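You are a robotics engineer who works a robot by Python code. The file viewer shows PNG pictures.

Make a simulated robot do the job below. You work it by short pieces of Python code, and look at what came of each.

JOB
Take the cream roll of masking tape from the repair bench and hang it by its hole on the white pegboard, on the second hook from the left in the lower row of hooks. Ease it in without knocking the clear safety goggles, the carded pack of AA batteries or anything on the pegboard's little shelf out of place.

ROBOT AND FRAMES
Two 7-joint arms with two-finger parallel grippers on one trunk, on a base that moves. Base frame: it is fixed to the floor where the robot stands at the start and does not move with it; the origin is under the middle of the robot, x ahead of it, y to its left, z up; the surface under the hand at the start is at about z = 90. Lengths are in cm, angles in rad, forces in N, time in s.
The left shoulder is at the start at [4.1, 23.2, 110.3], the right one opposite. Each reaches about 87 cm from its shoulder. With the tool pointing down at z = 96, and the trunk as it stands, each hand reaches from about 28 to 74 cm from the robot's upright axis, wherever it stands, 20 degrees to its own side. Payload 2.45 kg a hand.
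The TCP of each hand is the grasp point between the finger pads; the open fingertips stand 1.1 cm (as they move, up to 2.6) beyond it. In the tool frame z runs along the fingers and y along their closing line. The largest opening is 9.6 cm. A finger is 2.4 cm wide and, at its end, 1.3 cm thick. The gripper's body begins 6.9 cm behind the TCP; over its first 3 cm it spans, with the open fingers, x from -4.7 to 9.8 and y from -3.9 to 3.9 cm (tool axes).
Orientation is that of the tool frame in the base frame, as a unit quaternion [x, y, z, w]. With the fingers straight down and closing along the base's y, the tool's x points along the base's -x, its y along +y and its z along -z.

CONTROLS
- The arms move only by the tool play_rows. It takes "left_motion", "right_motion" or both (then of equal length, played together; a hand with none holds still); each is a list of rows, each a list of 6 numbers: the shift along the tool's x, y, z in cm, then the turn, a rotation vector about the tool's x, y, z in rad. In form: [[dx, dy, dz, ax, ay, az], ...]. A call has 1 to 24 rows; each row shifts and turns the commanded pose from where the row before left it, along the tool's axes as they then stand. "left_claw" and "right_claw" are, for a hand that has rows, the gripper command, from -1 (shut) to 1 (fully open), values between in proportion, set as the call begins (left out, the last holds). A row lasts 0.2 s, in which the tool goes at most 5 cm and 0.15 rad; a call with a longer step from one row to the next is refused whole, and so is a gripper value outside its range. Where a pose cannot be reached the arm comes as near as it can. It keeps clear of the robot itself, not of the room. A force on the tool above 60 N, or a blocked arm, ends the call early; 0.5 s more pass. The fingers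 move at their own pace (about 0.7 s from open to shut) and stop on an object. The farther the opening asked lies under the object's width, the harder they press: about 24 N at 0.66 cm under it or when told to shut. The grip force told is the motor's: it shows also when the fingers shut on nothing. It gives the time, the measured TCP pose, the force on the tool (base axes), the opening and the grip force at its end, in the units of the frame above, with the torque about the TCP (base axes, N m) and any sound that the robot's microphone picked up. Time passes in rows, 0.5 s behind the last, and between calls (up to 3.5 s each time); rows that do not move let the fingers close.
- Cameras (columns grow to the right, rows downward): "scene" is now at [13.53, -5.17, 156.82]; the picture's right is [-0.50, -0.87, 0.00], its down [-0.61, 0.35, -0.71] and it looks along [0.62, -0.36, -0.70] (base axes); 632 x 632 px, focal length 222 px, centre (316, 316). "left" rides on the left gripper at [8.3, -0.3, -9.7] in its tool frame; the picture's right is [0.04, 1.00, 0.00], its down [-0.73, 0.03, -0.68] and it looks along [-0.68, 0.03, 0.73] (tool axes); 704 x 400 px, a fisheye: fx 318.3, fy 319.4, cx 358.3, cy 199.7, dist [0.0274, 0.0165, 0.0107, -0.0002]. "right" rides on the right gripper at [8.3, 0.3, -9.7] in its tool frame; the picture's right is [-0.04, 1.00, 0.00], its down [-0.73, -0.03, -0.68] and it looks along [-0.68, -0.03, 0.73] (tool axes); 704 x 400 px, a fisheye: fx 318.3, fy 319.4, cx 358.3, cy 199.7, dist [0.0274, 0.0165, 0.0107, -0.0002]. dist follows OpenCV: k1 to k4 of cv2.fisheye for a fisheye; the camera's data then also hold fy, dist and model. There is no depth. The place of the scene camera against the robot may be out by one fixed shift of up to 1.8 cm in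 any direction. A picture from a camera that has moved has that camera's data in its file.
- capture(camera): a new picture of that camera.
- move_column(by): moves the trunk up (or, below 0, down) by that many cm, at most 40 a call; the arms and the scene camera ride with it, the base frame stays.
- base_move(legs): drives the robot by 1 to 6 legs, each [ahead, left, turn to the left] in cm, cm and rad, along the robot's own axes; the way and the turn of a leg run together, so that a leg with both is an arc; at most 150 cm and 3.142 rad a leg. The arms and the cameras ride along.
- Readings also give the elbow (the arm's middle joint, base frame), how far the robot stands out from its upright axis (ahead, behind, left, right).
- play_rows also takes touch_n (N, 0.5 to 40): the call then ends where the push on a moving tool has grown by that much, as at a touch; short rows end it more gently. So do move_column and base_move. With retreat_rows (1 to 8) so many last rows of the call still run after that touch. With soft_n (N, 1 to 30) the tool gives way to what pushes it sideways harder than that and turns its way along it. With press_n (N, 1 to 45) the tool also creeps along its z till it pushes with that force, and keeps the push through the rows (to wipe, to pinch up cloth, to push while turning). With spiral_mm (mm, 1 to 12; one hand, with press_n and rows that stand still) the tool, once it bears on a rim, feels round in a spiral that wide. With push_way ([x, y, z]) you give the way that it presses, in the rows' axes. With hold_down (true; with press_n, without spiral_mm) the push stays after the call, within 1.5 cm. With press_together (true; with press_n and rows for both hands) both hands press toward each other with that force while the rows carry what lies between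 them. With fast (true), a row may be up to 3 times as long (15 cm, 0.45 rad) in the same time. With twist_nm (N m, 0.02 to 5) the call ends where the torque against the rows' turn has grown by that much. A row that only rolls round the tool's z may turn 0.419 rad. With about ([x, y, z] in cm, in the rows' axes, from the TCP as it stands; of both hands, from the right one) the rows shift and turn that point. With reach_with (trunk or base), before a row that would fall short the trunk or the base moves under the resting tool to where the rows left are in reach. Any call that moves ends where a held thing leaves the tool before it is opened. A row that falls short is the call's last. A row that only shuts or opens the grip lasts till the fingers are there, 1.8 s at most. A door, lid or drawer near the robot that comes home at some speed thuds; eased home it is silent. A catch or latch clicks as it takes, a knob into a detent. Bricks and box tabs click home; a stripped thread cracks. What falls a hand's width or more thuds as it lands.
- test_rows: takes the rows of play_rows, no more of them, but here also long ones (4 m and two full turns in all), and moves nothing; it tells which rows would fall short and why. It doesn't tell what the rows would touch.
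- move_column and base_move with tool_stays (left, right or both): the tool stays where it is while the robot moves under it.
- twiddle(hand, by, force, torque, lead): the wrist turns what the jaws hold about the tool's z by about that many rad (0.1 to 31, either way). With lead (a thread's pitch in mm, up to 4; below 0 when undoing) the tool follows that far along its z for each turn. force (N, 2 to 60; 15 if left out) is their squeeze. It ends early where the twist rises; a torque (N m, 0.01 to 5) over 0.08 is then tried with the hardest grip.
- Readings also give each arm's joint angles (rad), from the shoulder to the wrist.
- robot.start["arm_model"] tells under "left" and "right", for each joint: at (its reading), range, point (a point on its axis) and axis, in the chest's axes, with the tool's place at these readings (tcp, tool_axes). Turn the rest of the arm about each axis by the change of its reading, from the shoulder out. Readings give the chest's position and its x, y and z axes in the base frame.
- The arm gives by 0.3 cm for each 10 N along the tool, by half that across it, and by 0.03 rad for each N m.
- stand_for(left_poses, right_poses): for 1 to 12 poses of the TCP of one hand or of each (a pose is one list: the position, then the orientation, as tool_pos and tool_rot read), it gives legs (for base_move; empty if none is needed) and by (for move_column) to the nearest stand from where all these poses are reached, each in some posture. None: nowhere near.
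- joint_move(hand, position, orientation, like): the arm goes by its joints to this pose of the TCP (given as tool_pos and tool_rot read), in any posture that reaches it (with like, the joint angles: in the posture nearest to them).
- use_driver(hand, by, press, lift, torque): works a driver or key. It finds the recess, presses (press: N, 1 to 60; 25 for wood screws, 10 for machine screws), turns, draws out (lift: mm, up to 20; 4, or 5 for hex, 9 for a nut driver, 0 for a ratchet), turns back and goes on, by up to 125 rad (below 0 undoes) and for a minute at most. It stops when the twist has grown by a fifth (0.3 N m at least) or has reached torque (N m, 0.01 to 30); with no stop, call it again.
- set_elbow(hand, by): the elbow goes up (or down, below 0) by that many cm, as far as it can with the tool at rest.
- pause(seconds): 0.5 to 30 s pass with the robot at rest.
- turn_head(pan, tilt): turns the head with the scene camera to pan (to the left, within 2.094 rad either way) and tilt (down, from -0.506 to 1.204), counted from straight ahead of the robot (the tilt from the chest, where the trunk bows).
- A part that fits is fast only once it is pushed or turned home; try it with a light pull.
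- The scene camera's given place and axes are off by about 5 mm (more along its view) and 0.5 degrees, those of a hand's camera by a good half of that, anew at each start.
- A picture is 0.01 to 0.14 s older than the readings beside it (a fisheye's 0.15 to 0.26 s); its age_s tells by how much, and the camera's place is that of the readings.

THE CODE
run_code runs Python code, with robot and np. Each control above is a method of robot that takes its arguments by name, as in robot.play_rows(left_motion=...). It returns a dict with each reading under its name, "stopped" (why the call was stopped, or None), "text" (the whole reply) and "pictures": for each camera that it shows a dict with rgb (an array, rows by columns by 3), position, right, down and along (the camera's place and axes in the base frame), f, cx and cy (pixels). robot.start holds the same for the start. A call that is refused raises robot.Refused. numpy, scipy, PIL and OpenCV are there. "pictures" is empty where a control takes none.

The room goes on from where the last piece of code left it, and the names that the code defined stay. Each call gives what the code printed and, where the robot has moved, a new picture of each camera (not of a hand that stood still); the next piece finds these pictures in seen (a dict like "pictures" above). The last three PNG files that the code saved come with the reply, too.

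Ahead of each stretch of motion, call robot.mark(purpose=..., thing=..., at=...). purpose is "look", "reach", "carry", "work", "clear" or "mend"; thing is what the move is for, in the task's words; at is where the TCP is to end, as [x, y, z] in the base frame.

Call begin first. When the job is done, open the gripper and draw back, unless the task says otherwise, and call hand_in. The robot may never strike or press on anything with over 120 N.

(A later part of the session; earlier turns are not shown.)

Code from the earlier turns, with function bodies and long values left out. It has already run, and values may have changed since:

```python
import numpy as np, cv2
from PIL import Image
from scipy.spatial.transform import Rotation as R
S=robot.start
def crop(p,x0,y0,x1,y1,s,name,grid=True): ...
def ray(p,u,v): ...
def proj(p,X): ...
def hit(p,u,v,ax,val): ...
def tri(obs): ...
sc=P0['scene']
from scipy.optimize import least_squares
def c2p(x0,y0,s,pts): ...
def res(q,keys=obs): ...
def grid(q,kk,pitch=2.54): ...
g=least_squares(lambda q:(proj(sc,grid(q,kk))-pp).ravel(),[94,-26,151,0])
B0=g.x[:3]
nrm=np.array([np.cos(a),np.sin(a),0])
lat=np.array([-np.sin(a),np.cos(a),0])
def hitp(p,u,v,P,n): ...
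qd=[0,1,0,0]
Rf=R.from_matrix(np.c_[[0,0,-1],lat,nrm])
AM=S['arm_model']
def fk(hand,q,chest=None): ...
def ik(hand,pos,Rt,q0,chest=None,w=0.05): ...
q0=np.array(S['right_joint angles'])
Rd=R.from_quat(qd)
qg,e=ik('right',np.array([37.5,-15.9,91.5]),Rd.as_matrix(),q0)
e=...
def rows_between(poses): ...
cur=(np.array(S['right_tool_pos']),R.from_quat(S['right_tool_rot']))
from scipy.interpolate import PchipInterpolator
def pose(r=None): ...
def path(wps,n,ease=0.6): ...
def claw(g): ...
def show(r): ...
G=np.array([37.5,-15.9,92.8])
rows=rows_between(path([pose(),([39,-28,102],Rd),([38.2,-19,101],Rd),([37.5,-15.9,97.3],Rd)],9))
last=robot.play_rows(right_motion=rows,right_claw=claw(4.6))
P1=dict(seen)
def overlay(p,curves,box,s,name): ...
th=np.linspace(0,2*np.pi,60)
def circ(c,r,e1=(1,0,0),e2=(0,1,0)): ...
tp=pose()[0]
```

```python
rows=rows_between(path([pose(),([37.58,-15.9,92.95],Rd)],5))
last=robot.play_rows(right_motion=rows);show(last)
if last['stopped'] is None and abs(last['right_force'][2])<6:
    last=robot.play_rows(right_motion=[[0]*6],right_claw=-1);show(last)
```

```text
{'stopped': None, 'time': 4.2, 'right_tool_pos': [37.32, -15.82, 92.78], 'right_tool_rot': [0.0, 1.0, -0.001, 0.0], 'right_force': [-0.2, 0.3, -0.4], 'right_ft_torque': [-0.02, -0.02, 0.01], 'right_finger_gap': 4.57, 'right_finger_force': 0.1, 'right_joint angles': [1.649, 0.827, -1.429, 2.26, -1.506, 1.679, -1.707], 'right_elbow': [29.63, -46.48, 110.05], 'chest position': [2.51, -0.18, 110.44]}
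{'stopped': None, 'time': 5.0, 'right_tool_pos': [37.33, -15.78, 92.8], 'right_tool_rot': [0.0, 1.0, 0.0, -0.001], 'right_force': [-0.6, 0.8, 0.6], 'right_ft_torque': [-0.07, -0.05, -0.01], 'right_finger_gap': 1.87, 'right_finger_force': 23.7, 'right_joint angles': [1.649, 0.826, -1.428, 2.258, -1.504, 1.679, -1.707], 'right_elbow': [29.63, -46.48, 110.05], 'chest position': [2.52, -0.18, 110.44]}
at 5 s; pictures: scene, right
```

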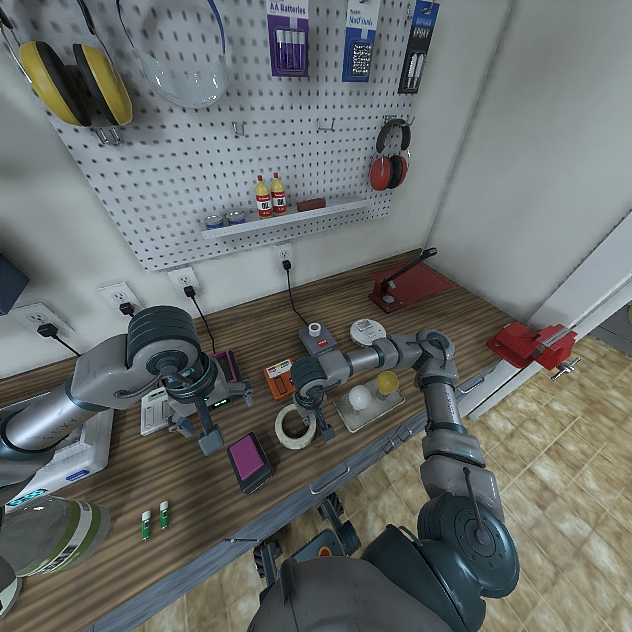

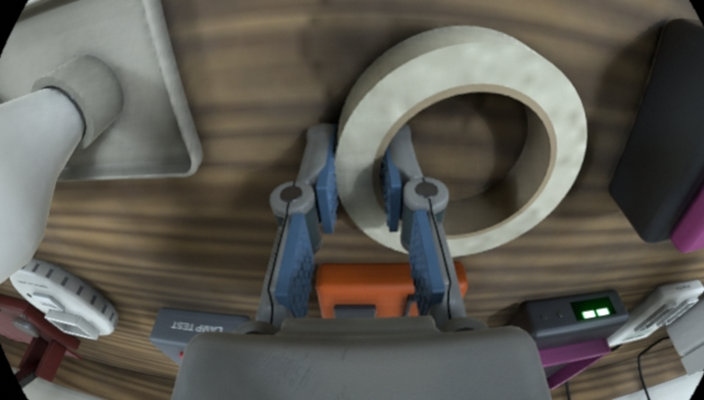

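```python
P2=dict(seen);grasp_pose=pose()
robot.mark(purpose='carry',thing='cream roll of masking tape',at=[78.0,-27.5,147.5])
last=robot.move_column(by=22);show(last);print(last['text'])
```

```text
{'stopped': None, 'time': 8.2, 'right_tool_pos': [37.3, -15.88, 114.75], 'right_tool_rot': [0.0, 1.0, 0.0, -0.002], 'right_force': [-0.3, 0.1, -1.1], 'right_ft_torque': [-0.05, -0.01, 0.0], 'right_finger_gap': 1.87, 'right_finger_force': 24.0, 'right_joint angles': [1.34, 0.773, -1.197, 2.187, -1.588, 1.838, -1.761], 'right_elbow': [27.89, -45.19, 127.72], 'chest position': [0.5, -0.17, 132.28]}
time: 8.2
left_tool_pos: [38.29, 2.44, 136.8]
left_tool_rot: [-0.001, 1.0, 0.0, 0.001]
left_force: [0.0, 0.2, 0.4]
left_ft_torque: [-0.01, -0.02, -0.01]
left_finger_gap: 9.59
left_finger_force: 0.1
left_joint angles: [1.861, 0.298, -1.155, 1.695, -1.208, 2.011, -1.604]
left_elbow: [33.84, 30.68, 143.2]
right_tool_pos: [37.3, -15.88, 114.75]
right_tool_rot: [0.0, 1.0, 0.0, -0.002]
right_force: [-0.3, 0.1, -1.1]
right_ft_torque: [-0.05, -0.01, 0.0]
right_finger_gap: 1.87
right_finger_force: 24.0
right_joint angles: [1.34, 0.773, -1.197, 2.187, -1.588, 1.838, -1.761]
right_elbow: [27.89, -45.19, 127.72]
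trunk travel left (down, up): [-49.2, 7.5]
robot x, y, heading: [0.15, -0.11, 0.003]
stands out: [43.9, 27.5, 37.5, 52.7]
chest position: [0.5, -0.17, 132.28]
chest axes: [[1.0, 0.0, -0.0067], [0.0, 1.0, 0.0011], [0.0067, -0.0011, 1.0]]
head pan, tilt: [-0.52, 0.771]
at 8 s; pictures: scene, right, left
```

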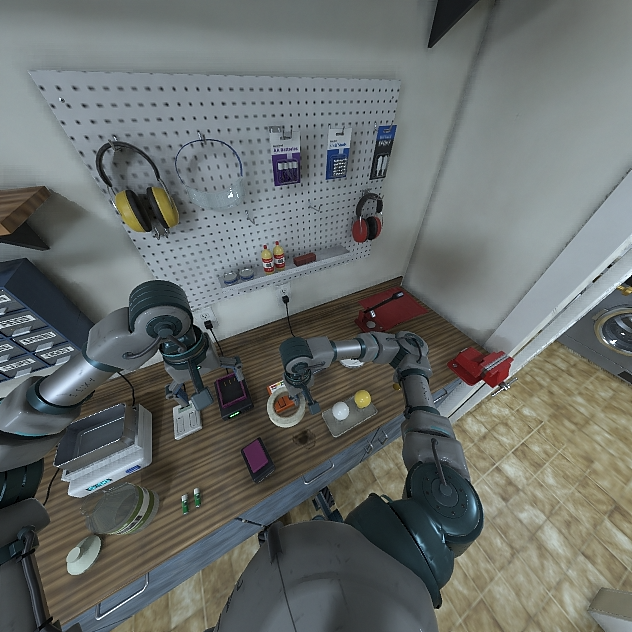

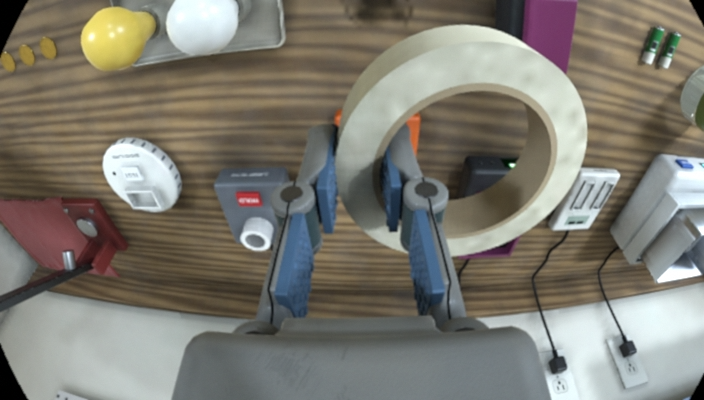

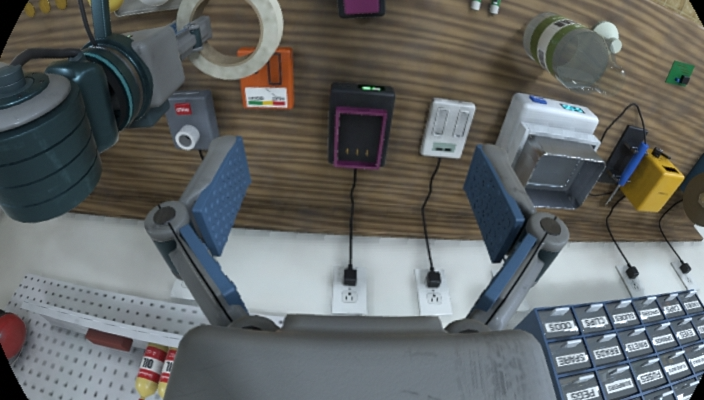

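```python
P3=dict(seen);s3=P3['scene'];print({a:b for a,b in s3.items() if a!='rgb'})
crop(s3,80,110,410,310,4,'a.png')
crop(s3,210,185,300,280,12,'b.png')
crop(P3['left'],60,320,200,400,8,'c.png')
print(proj(s3,[B0,[84.3,-22.9,150.64],[77.32,-22.75,151.07],[76.67,-22.73,152.76]]))
```

```text
{'position': array([  7.33,  -5.05, 178.91]), 'right': array([-0.5 , -0.87,  0.  ]), 'down': array([-0.61,  0.35, -0.71]), 'along': array([ 0.62, -0.36, -0.7 ]), 'f': 222.1, 'cx': 316.0, 'cy': 316.0, 'age_s': 0.036}
[[245.79 210.73]
 [247.23 217.26]
 [253.33 223.4 ]
 [252.86 218.57]]
at 8 s; pictures: a.png, b.png, c.png
```

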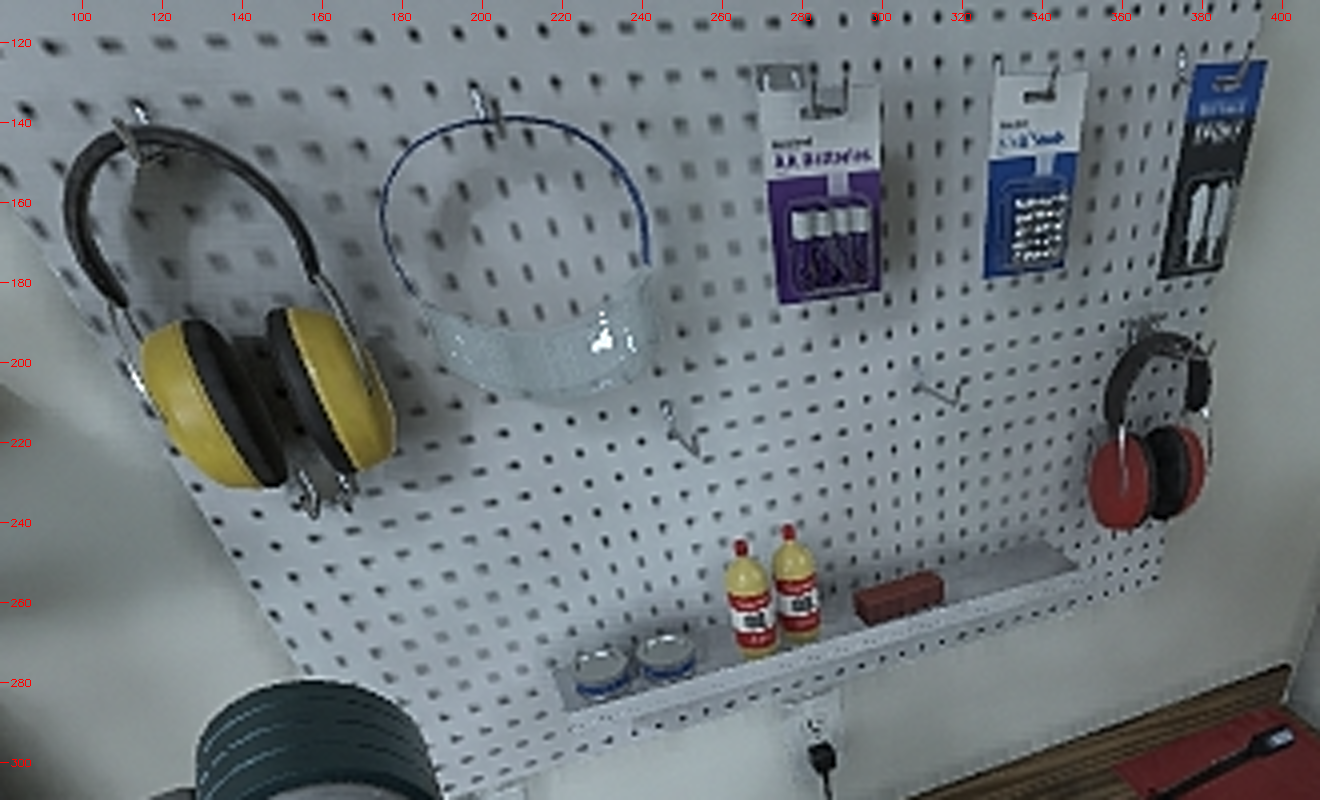

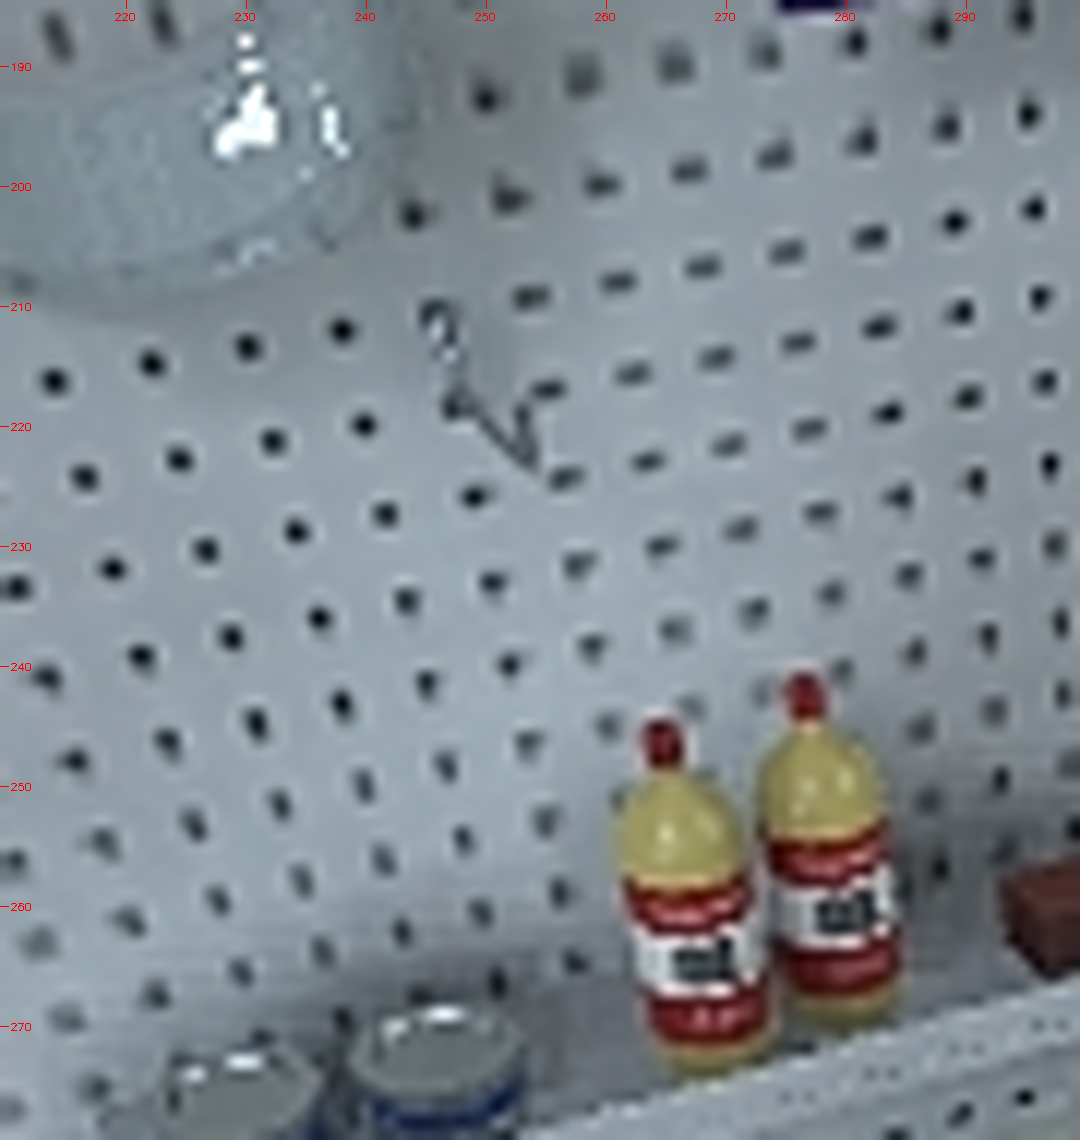

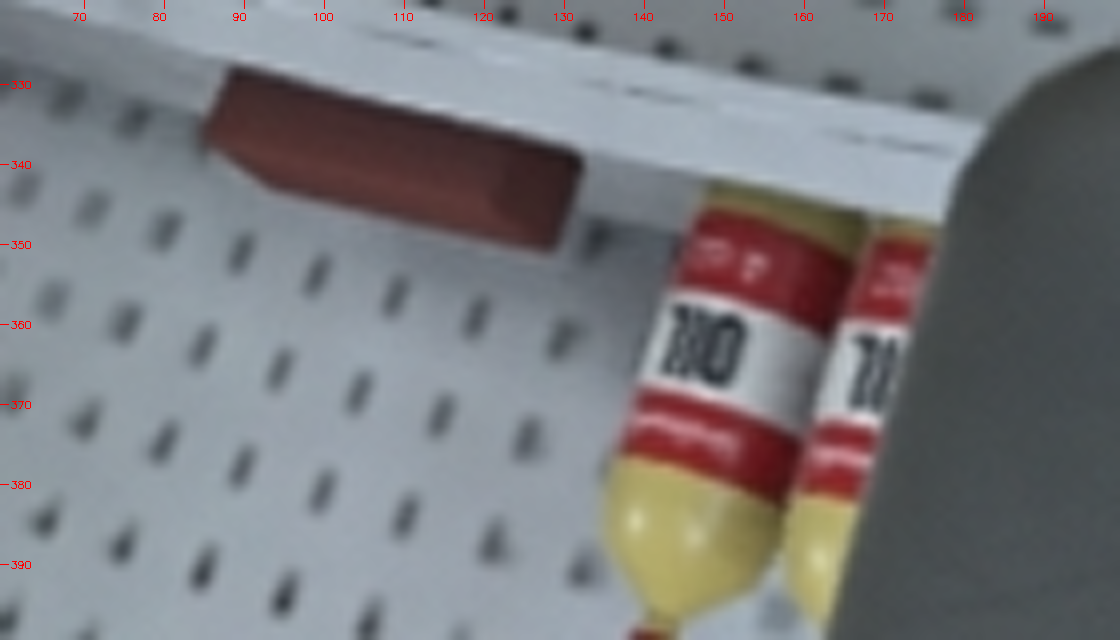

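```python
def t2(a,b): 
    return tri([(sc,*a),(s3,*b)])
A=lambda *p:c2p(200,90,8,[p])[0]; B=lambda *p:c2p(210,185,12,[p])[0]
print('tip',t2(A(335,278),B(523,405)))
print('bend',t2(A(343,356),B(530,464)))
print('root',t2(A(283,350),B(460,395)))
print('cap1',t2(A(473,683),B(660,724)))
print('cap2',t2(A(600,662),B(803,678)))
print('batt BL',t2((270.5,75),c2p(80,110,4,[(779,303)])[0]))
print('goggle strap R',t2((222.5,52.5),c2p(80,110,4,[(646,265)])[0]))
print('goggle strap L',t2((132,46),c2p(80,110,4,[(415,296)])[0]))
print('shelf corner',t2((200.3,230.5),c2p(80,110,4,[(564,712)])[0]))
def totool(p,ps):
    q=dict(p);t,r=ps
    q['position']=r.inv().apply(p['position']-t)
    for k in('right','down','along'):q[k]=r.inv().apply(p[k])
    return q
ct=totool(P3['right'],pose())
overlay(ct,[(circ([-0.2,4.68,0.45],5.62),(255,0,0)),(circ([-0.2,4.68,0.45],3.74),(255,0,0)),(circ([-0.2,4.68,2.9],3.74),(0,255,0)),(circ([-0.2,4.68,2.9],5.62),(0,255,0))],(280,10,600,270),4,'a.png')
pre=np.array([69.5,-27.3,150.3])
wps=[pose(),([47,-21,130],Rd*R.from_rotvec((Rd.inv()*Rf).as_rotvec()*0.42)),([60,-26,146],Rd*R.from_rotvec((Rd.inv()*Rf).as_rotvec()*0.88)),(pre,Rf)]
pp_=path(wps,20,ease=0.5)
rows=rows_between(pp_)
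print(np.abs(np.array(rows)).max(0))
print(robot.test_rows(right_motion=rows_between(pp_+[([78.5,-27.5,150.3],Rf),([78.5,-27.5,147.3],Rf),([80,-27.5,147.3],Rf)]))['text'])
```

```text
tip (array([ 76.95, -22.85, 152.74]), [0.038467911145748344, 0.03846791114575976])
bend (array([ 77.53, -22.87, 151.04]), [0.058272637609793294, 0.0582726376097816])
root (array([ 84.01, -22.9 , 150.68]), [0.11439067464057061, 0.11439067464058879])
cap1 (array([ 78.9 , -25.53, 142.58]), [0.02884250549980953, 0.028842505499839067])
cap2 (array([ 79.6 , -30.24, 142.56]), [0.04300059369353055, 0.04300059369352544])
batt BL (array([ 78.49, -31.41, 160.3 ]), [0.07844733557662863, 0.07844733557662283])
goggle strap R (array([ 81.04, -22.8 , 163.19]), [0.04558655977577357, 0.045586559775776365])
goggle strap L (array([ 80.62,  -7.54, 163.16]), [0.08570595435824602, 0.08570595435821982])
shelf corner (array([ 76.28,  -7.21, 132.8 ]), [0.07466748767248779, 0.07466748767248636])
[3.68 0.95 1.89 0.   0.14 0.  ]
every row is in reach
at 8 s; pictures: scene, a.png
```

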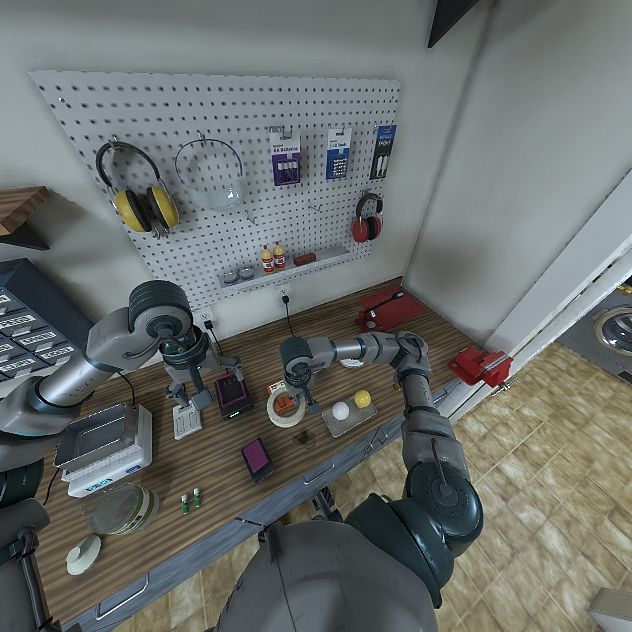

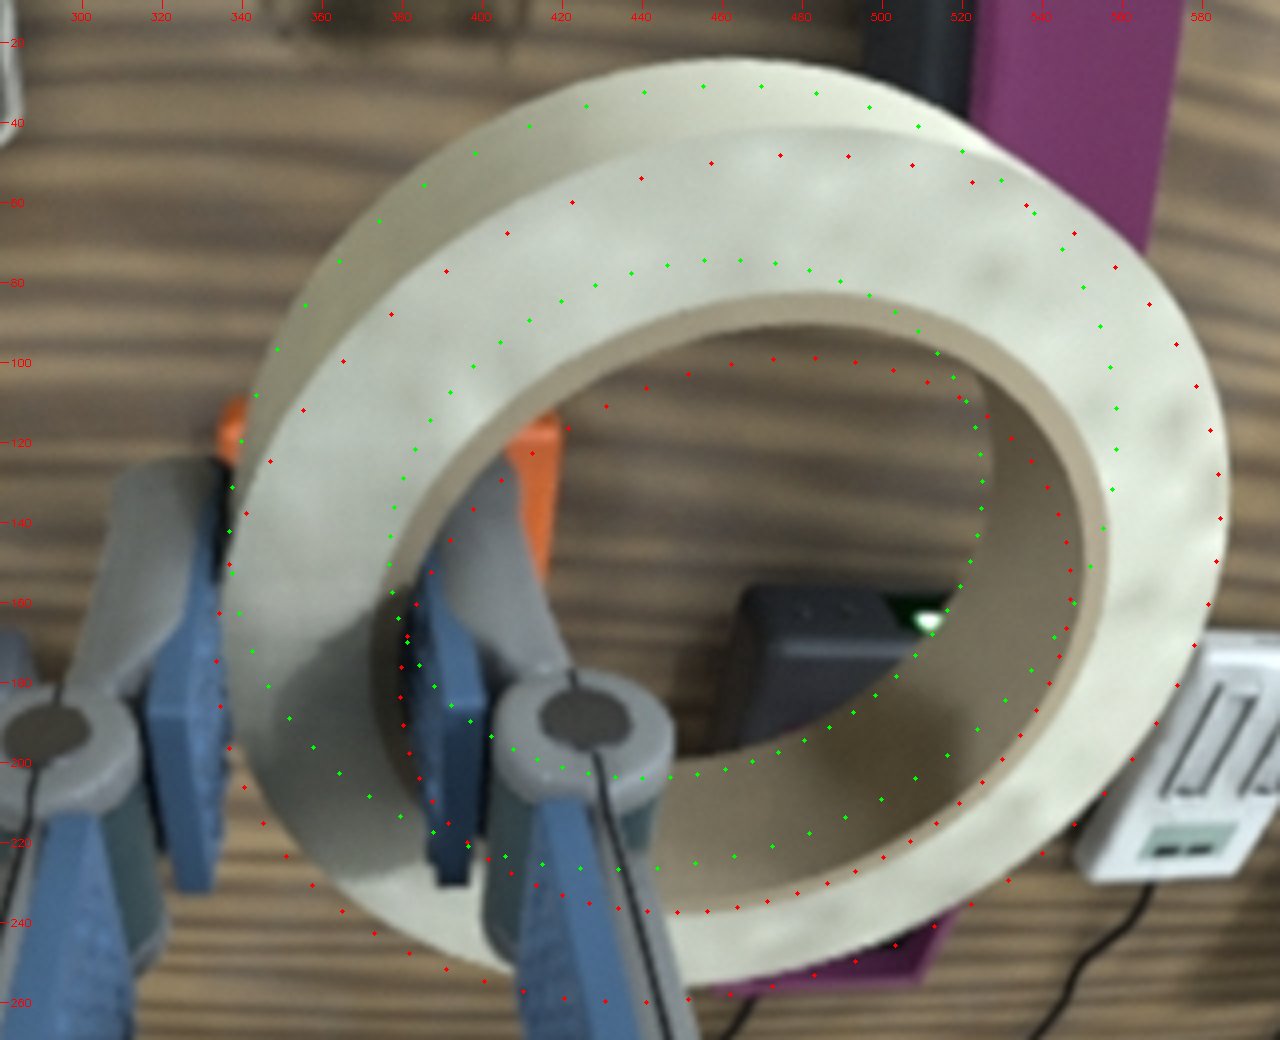

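```python
C=lambda pts:c2p(280,10,4,pts)
ro_={'ot':(0,0,C([(820,126),(640,150),(450,240),(300,410),(228,600),(270,820),(400,935),(720,985),(900,942),(1080,830),(1190,660),(1231,480),(1200,330)])),
'it':(1,0,C([(815,324),(660,355),(520,435),(440,540),(950,352),(1050,430),(1085,550),(1050,690),(930,830),(790,898),(690,912)])),
'ob':(0,1,C([(740,58),(560,92),(400,185),(290,320),(900,88)])),
'ib':(1,1,C([(992,450),(975,560),(910,660),(800,735),(690,758)]))}
def rr(q):
    o=[]
    for r,h,pts in ro_.values():
        for u,v in pts:
            X=hit(ct,u,v,2,q[2+h]);o.append(np.hypot(X[0]-q[0],X[1]-q[1])-[q[4],3.8][r])
    return o
f=least_squares(rr,[0,4.7,.4,2.9,5.65]);print('ring in tool',f.x,np.std(f.fun))
last=robot.play_rows(right_motion=rows);show(last)
```

```text
ring in tool [0.12 4.7  0.31 2.89 5.57] 0.06027109578885152
{'stopped': None, 'time': 13.3, 'right_tool_pos': [69.27, -27.13, 150.3], 'right_tool_rot': [0.009, 0.705, -0.009, 0.709], 'right_force': [-0.9, 0.0, -1.3], 'right_ft_torque': [-0.06, 0.03, 0.01], 'right_finger_gap': 1.87, 'right_finger_force': 23.6, 'right_joint angles': [1.67, 0.806, -1.169, 1.639, -2.7, 0.972, -2.136], 'right_elbow': [27.7, -46.0, 136.1], 'chest position': [0.55, -0.12, 132.46]}
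at 13 s; pictures: scene, right
```

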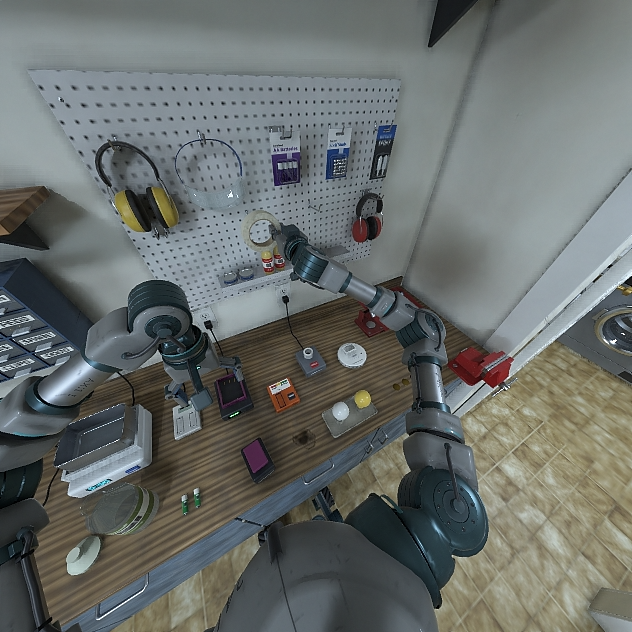

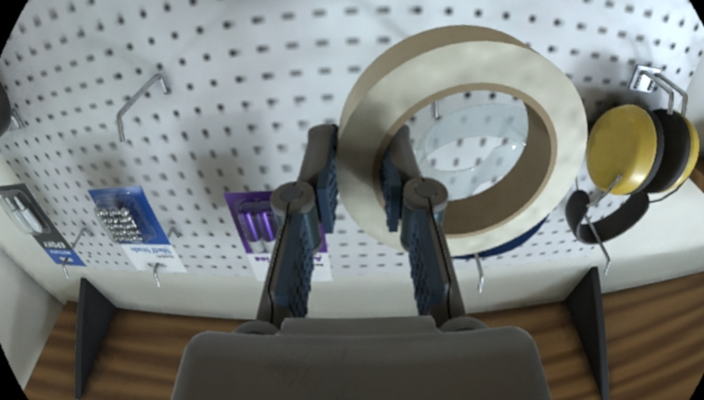

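```python
P4=dict(seen);r4=P4['right'];s4=P4['scene'];pose4=pose()
def line(*pts,n=8): return np.vstack([np.linspace(a,b,n) for a,b in zip(pts[:-1],pts[1:])])
hook=line([84.1,-22.9,152.67],[84.01,-22.9,150.68],[77.53,-22.87,151.04],[76.95,-22.85,152.74])
kg=np.array([(i,j) for i in range(-10,14) for j in range(-3,5)],float)
overlay(r4,[(hook,(255,0,0)),(hook-lat*9*2.54,(255,0,0)),(grid(g.x,kg),(0,200,0))],(80,0,400,220),4,'a.png')
overlay(r4,[(hook,(255,0,0)),(grid(g.x,kg),(0,200,0))],(380,0,700,220),4,'b.png')
overlay(s4,[(pose4[0]+pose4[1].apply(circ([.12,4.7,.31],r_)),(255,0,0)) for r_ in (3.8,5.6)],(210,185,320,280),10,'c.png')
```

```text
at 13 s; pictures: a.png, b.png, c.png
```

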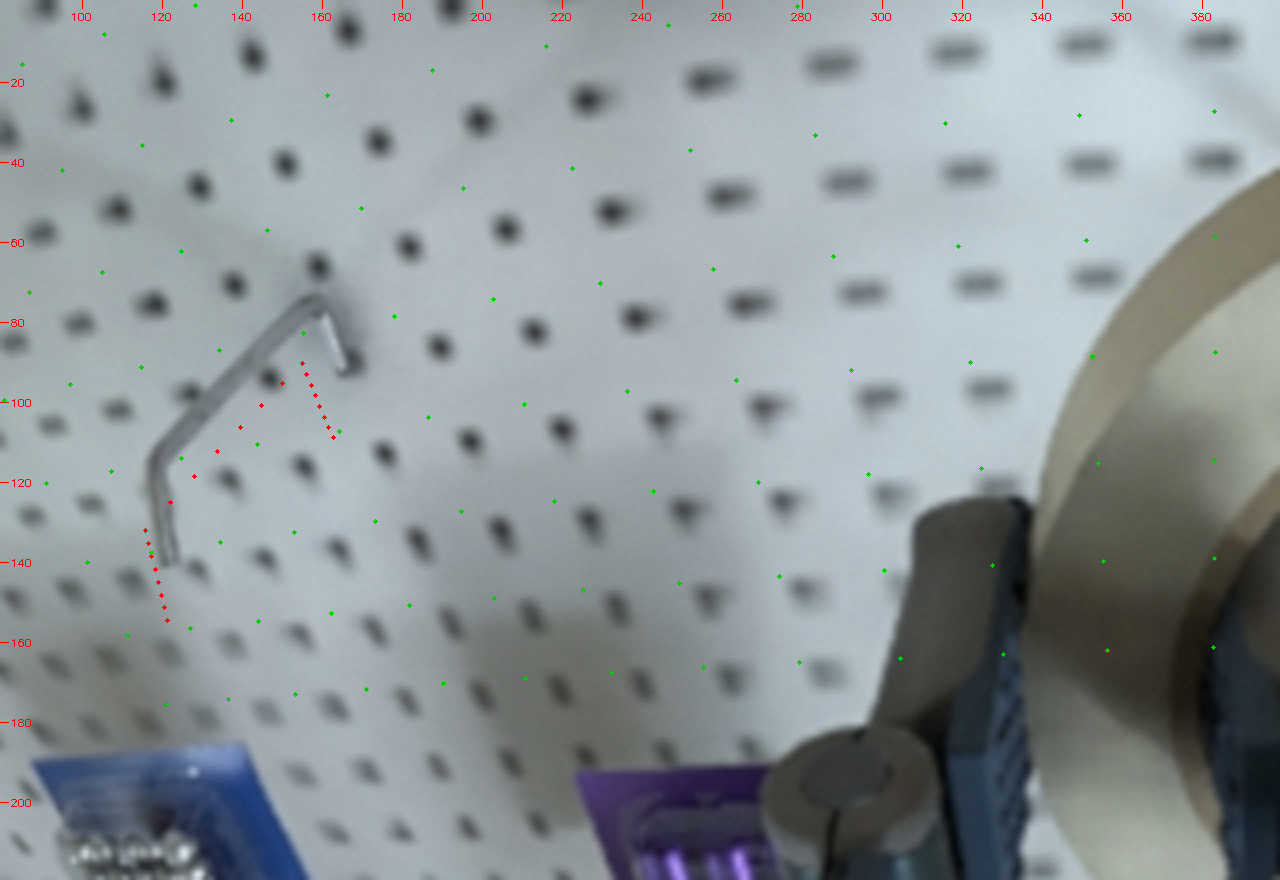

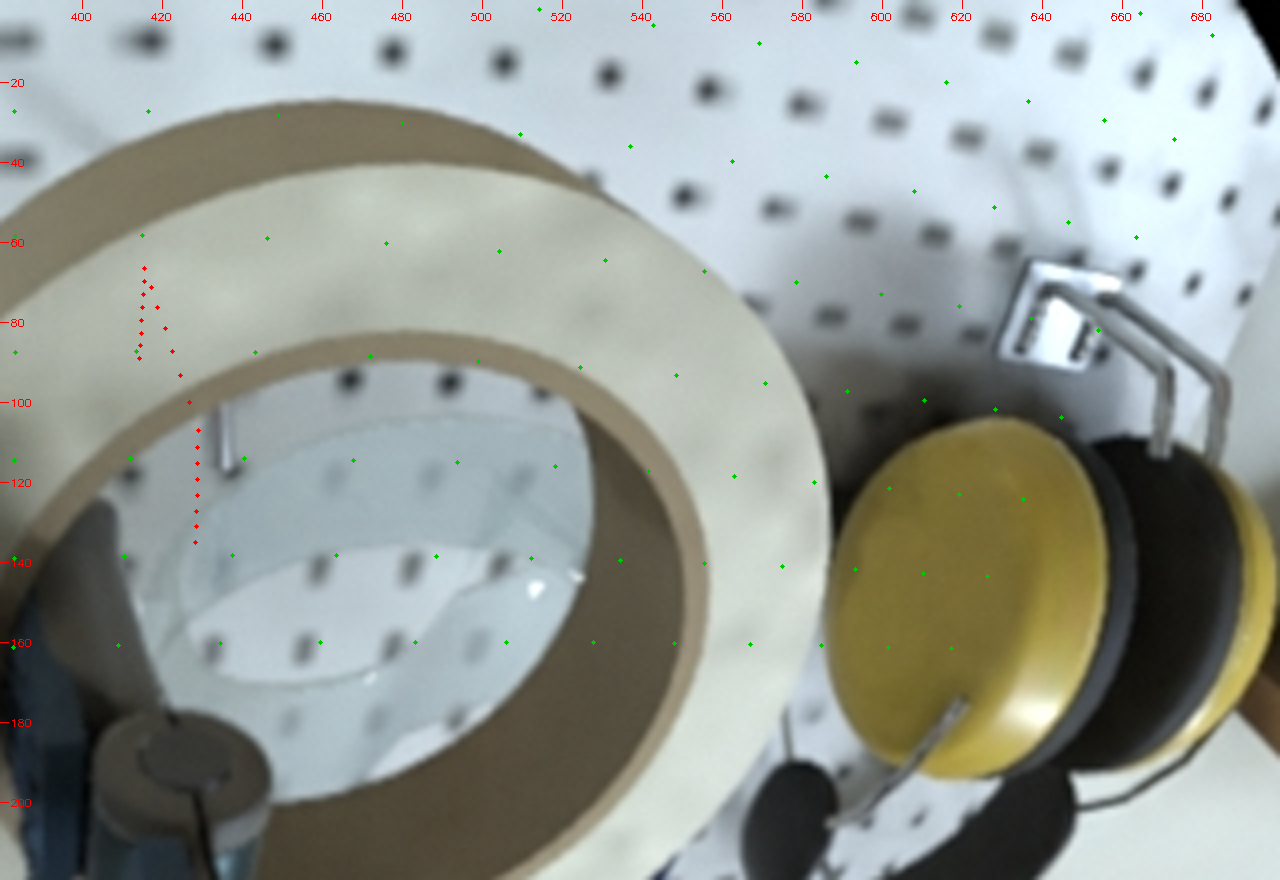

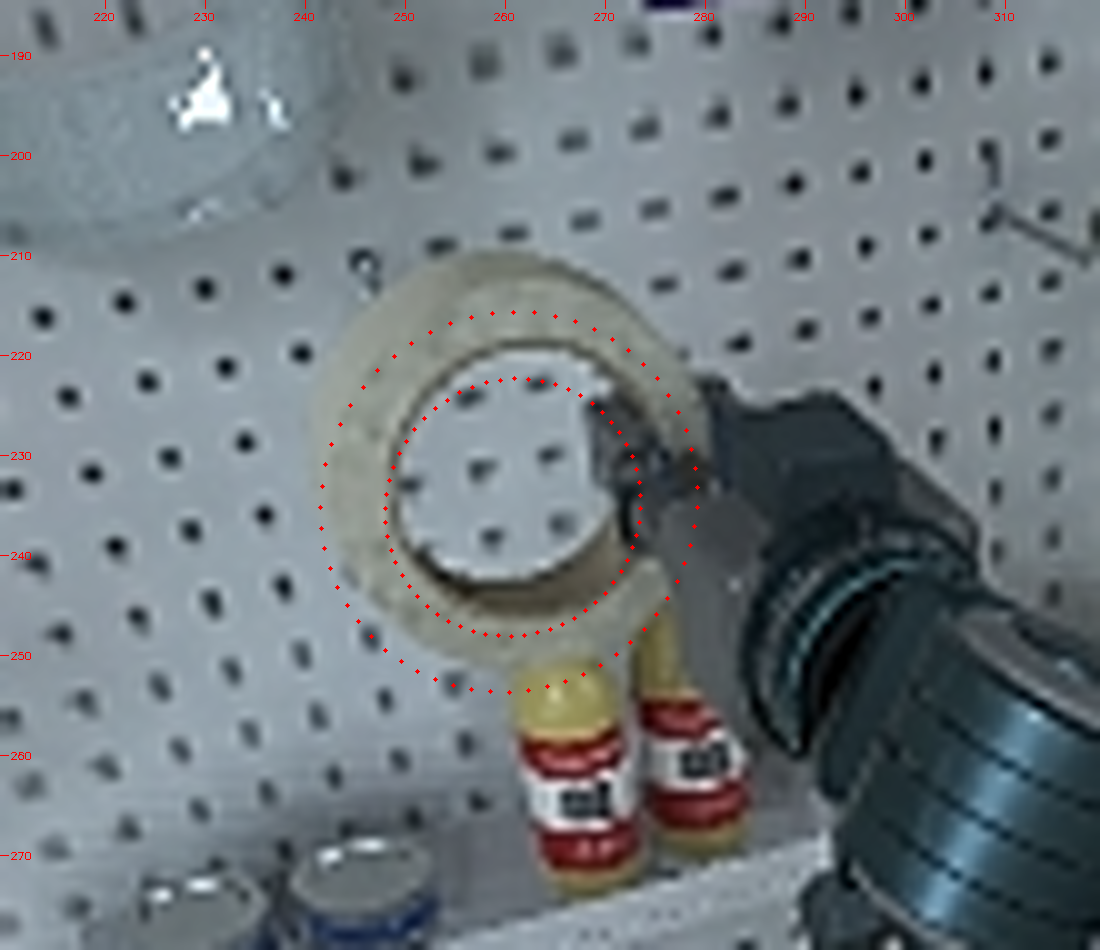

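```python
Ha={(8,0):(440,347),(7,0):(534,331),(6,0):(637,317),(5,0):(748,304),(4,0):(862,292),(3,0):(980,283),(2,0):(1096,277),
(9,1):(318,266),(8,1):(408,246),(7,1):(506,228),(6,1):(612,211),(5,1):(728,196),(4,1):(847,182),(3,1):(968,171),(2,1):(1091,164),(1,1):(1215,160),(10,1):(234,284),(11,1):(153,304),
(9,2):(285,164),(8,2):(378,142),(7,2):(479,120),(6,2):(589,99),(5,2):(709,81),(4,2):(832,65),(3,2):(957,53),(2,2):(1085,45),(1,2):(1213,41),(10,2):(199,186),(9,-1):(385,453),(8,-1):(470,441),(7,-1):(562,429),(9,-2):(417,541),(8,-2):(500,532)}
Hb={(0,2):(148,41),(-1,2):(274,45),(-2,2):(392,52),(-3,2):(504,62),(-4,2):(609,75),(-5,2):(709,89),(-6,2):(803,105),(-7,2):(889,121),(-8,2):(967,137),(-5,1):(685,196),(-6,1):(776,208),(-2,-1):(349,380),(-3,-1):(449,382)}
k4=np.array(list(Ha)+list(Hb),float);p4=np.array(c2p(80,0,4,Ha.values())+c2p(380,0,4,Hb.values()))
g4=least_squares(lambda q:(proj(r4,grid(q,k4))-p4).ravel(),g.x);print('level fit',g4.x,g4.x[3],np.std(g4.fun))
def grid6(q,k): return q[:3]+R.from_rotvec(q[3:]).apply(np.c_[np.zeros(len(k)),-k[:,0]*2.54,-k[:,1]*2.54])
g6=least_squares(lambda q:(proj(r4,grid6(q,k4))-p4).ravel(),np.r_[g4.x[:3],0,0,g4.x[3]]);print('free fit',g6.x[:3],g6.x[3:]*1000,np.std(g6.fun))
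B4=g6.x[:3];off=B4-B0;print('offset',off)
print('h3',[hitp(r4,u,v,B4-lat*9*2.54,lat) for u,v in c2p(80,0,4,[(342,372),(313,300),(155,465),(168,565)])])
def shifted(p,o): q=dict(p);q['position']=p['position']+o;return q
scs,s3s=shifted(sc,off),shifted(s3,off)
print('tip',tri([(scs,*A(335,275)),(s3s,*B(523,402)),(r4,*c2p(380,0,4,[(226,468)])[0])]))
print('tip3',tri([(scs,*A(1064,230)),(r4,*c2p(80,0,4,[(168,565)])[0])]))
# ring seen by the head camera: where it appears versus where it is
cen=pose4[0]+pose4[1].apply([.12,4.7,.31]);print('ring centre',cen,proj(shifted(s4,off),cen))
# goggles lower outline, as seen nearly level from the first head view
go=c2p(0,0,4,[(590,340),(680,408),(780,432),(850,415),(895,372),(920,322),(912,260)])
for x in (78.5,81,83):
    print(x,[hitp(scs,u,v,B4+(x-84.4)*nrm,nrm)[1:] for u,v in go])
    print(' hand',[hitp(r4,u,v,B4+(x-84.4)*nrm,nrm)[1:] for u,v in c2p(380,0,4,[(580,428),(450,414),(330,432),(230,490),(170,600)])])
print('cap2 base',tri([(scs,*A(603,704)),(s3s,*B(807,720)),(P3['left'],*c2p(60,320,8,[(650,634)])[0])]))
```

```text
level fit [ 85.95 -22.81 151.5   -0.04] -0.03617410561906572 0.45771781547575957
free fit [ 85.98 -22.81 151.5 ] [  0.87  10.61 -37.65] 0.43883604585489067
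offset [ 1.54  0.11 -1.17]
h3 [array([ 84.64, -45.64, 151.48]), array([ 84.51, -45.64, 149.56]), array([ 77.75, -45.48, 150.06]), array([ 76.89, -45.46, 151.78])]
tip (array([ 77.66, -22.47, 151.79]), [0.1075383647643813, 0.18903503906018146, 0.14219246606991412])
tip3 (array([ 77.18, -45.59, 151.98]), [0.15351666263442842, 0.15351666263443695])
ring centre [ 69.7  -22.44 150.18] [[262.67 233.74]]
78.5 [array([ -7.41, 157.39]), array([-10.16, 155.17]), array([-14.34, 154.29]), array([-17.91, 154.89]), array([-20.61, 156.45]), array([-22.35, 158.23]), array([-22.52, 160.3 ])]
 hand [array([-14.87, 152.03]), array([-17.62, 151.87]), array([-19.89, 152.32]), array([-21.65, 153.54]), array([-22.58, 155.99])]
81 [array([ -7.5 , 157.46]), array([-10.35, 155.16]), array([-14.69, 154.24]), array([-18.4 , 154.86]), array([-21.2 , 156.48]), array([-23.01, 158.33]), array([-23.19, 160.48])]
 hand [array([-13.45, 153.26]), array([-16.53, 153.08]), array([-19.08, 153.58]), array([-21.05, 154.96]), array([-22.1 , 157.71])]
83 [array([ -7.57, 157.51]), array([-10.51, 155.14]), array([-14.97, 154.2 ]), array([-18.79, 154.84]), array([-21.68, 156.51]), array([-23.54, 158.41]), array([-23.72, 160.62])]
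 hand [array([-12.31, 154.24]), array([-15.66, 154.05]), array([-18.44, 154.59]), array([-20.57, 156.09]), array([-21.72, 159.08])]
cap2 base (array([ 79.67, -29.71, 140.57]), [0.22764048272426082, 0.22696122106651484, 0.32939621305852756])
at 13 s; pictures: none, as the robot has not moved
```

```python
a=-0.033;nrm=np.array([np.cos(a),np.sin(a),0]);lat=np.array([-np.sin(a),np.cos(a),0])
Rf=R.from_matrix(np.c_[[0,0,-1],lat,nrm])
robot.mark(purpose='carry',thing='cream roll of masking tape',at=[81.2,-27.4,146.4])
rows=rows_between(path([pose(),([74,-27.1,149.45],Rf),([78,-27.25,149.2],Rf),([81.0,-27.38,148.4],Rf)],22,ease=0.3))
last=robot.play_rows(right_motion=rows,touch_n=3);show(last);print([l for l in last['text'].split('\n') if 'sound' in l])
```

```text
{'stopped': None, 'time': 19.0, 'right_tool_pos': [81.17, -27.49, 148.69], 'right_tool_rot': [0.01, 0.708, -0.009, 0.707], 'right_force': [0.3, -0.1, -1.6], 'right_ft_torque': [-0.02, 0.01, -0.02], 'right_finger_gap': 1.87, 'right_finger_force': 24.1, 'right_joint angles': [1.688, 0.534, -1.222, 1.047, -2.688, 0.653, -2.262], 'right_elbow': [32.56, -37.87, 137.18], 'chest position': [0.6, -0.08, 132.46]}
[]
at 19 s; pictures: scene, right
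```

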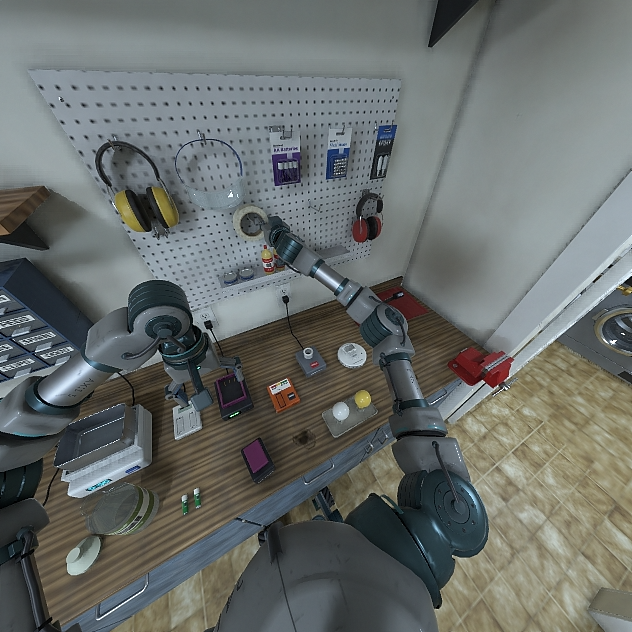

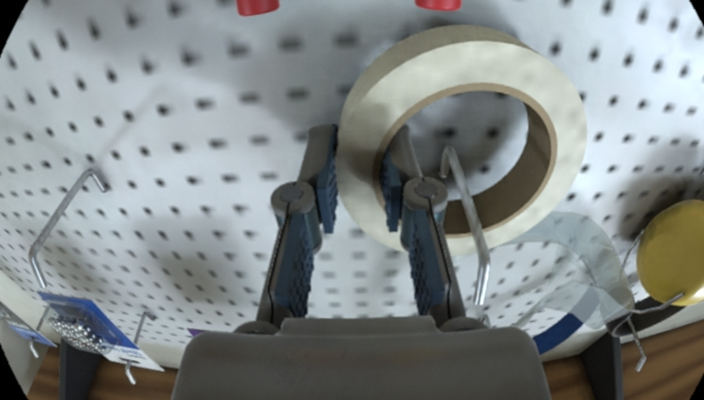

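```python
P5=dict(seen);r5=P5['right'];s5=P5['scene'];pose5=pose()
kg=np.array([(i,j) for i in range(-10,14) for j in range(-3,6)],float)
overlay(r5,[(grid6(g6.x,kg),(0,200,0))],(200,0,560,330),3,'a.png')
overlay(r5,[(grid6(g6.x,kg),(0,200,0))],(0,0,360,330),3,'b.png')
crop(s5,210,185,320,280,10,'c.png')
```

```text
at 19 s; pictures: a.png, b.png, c.png
```

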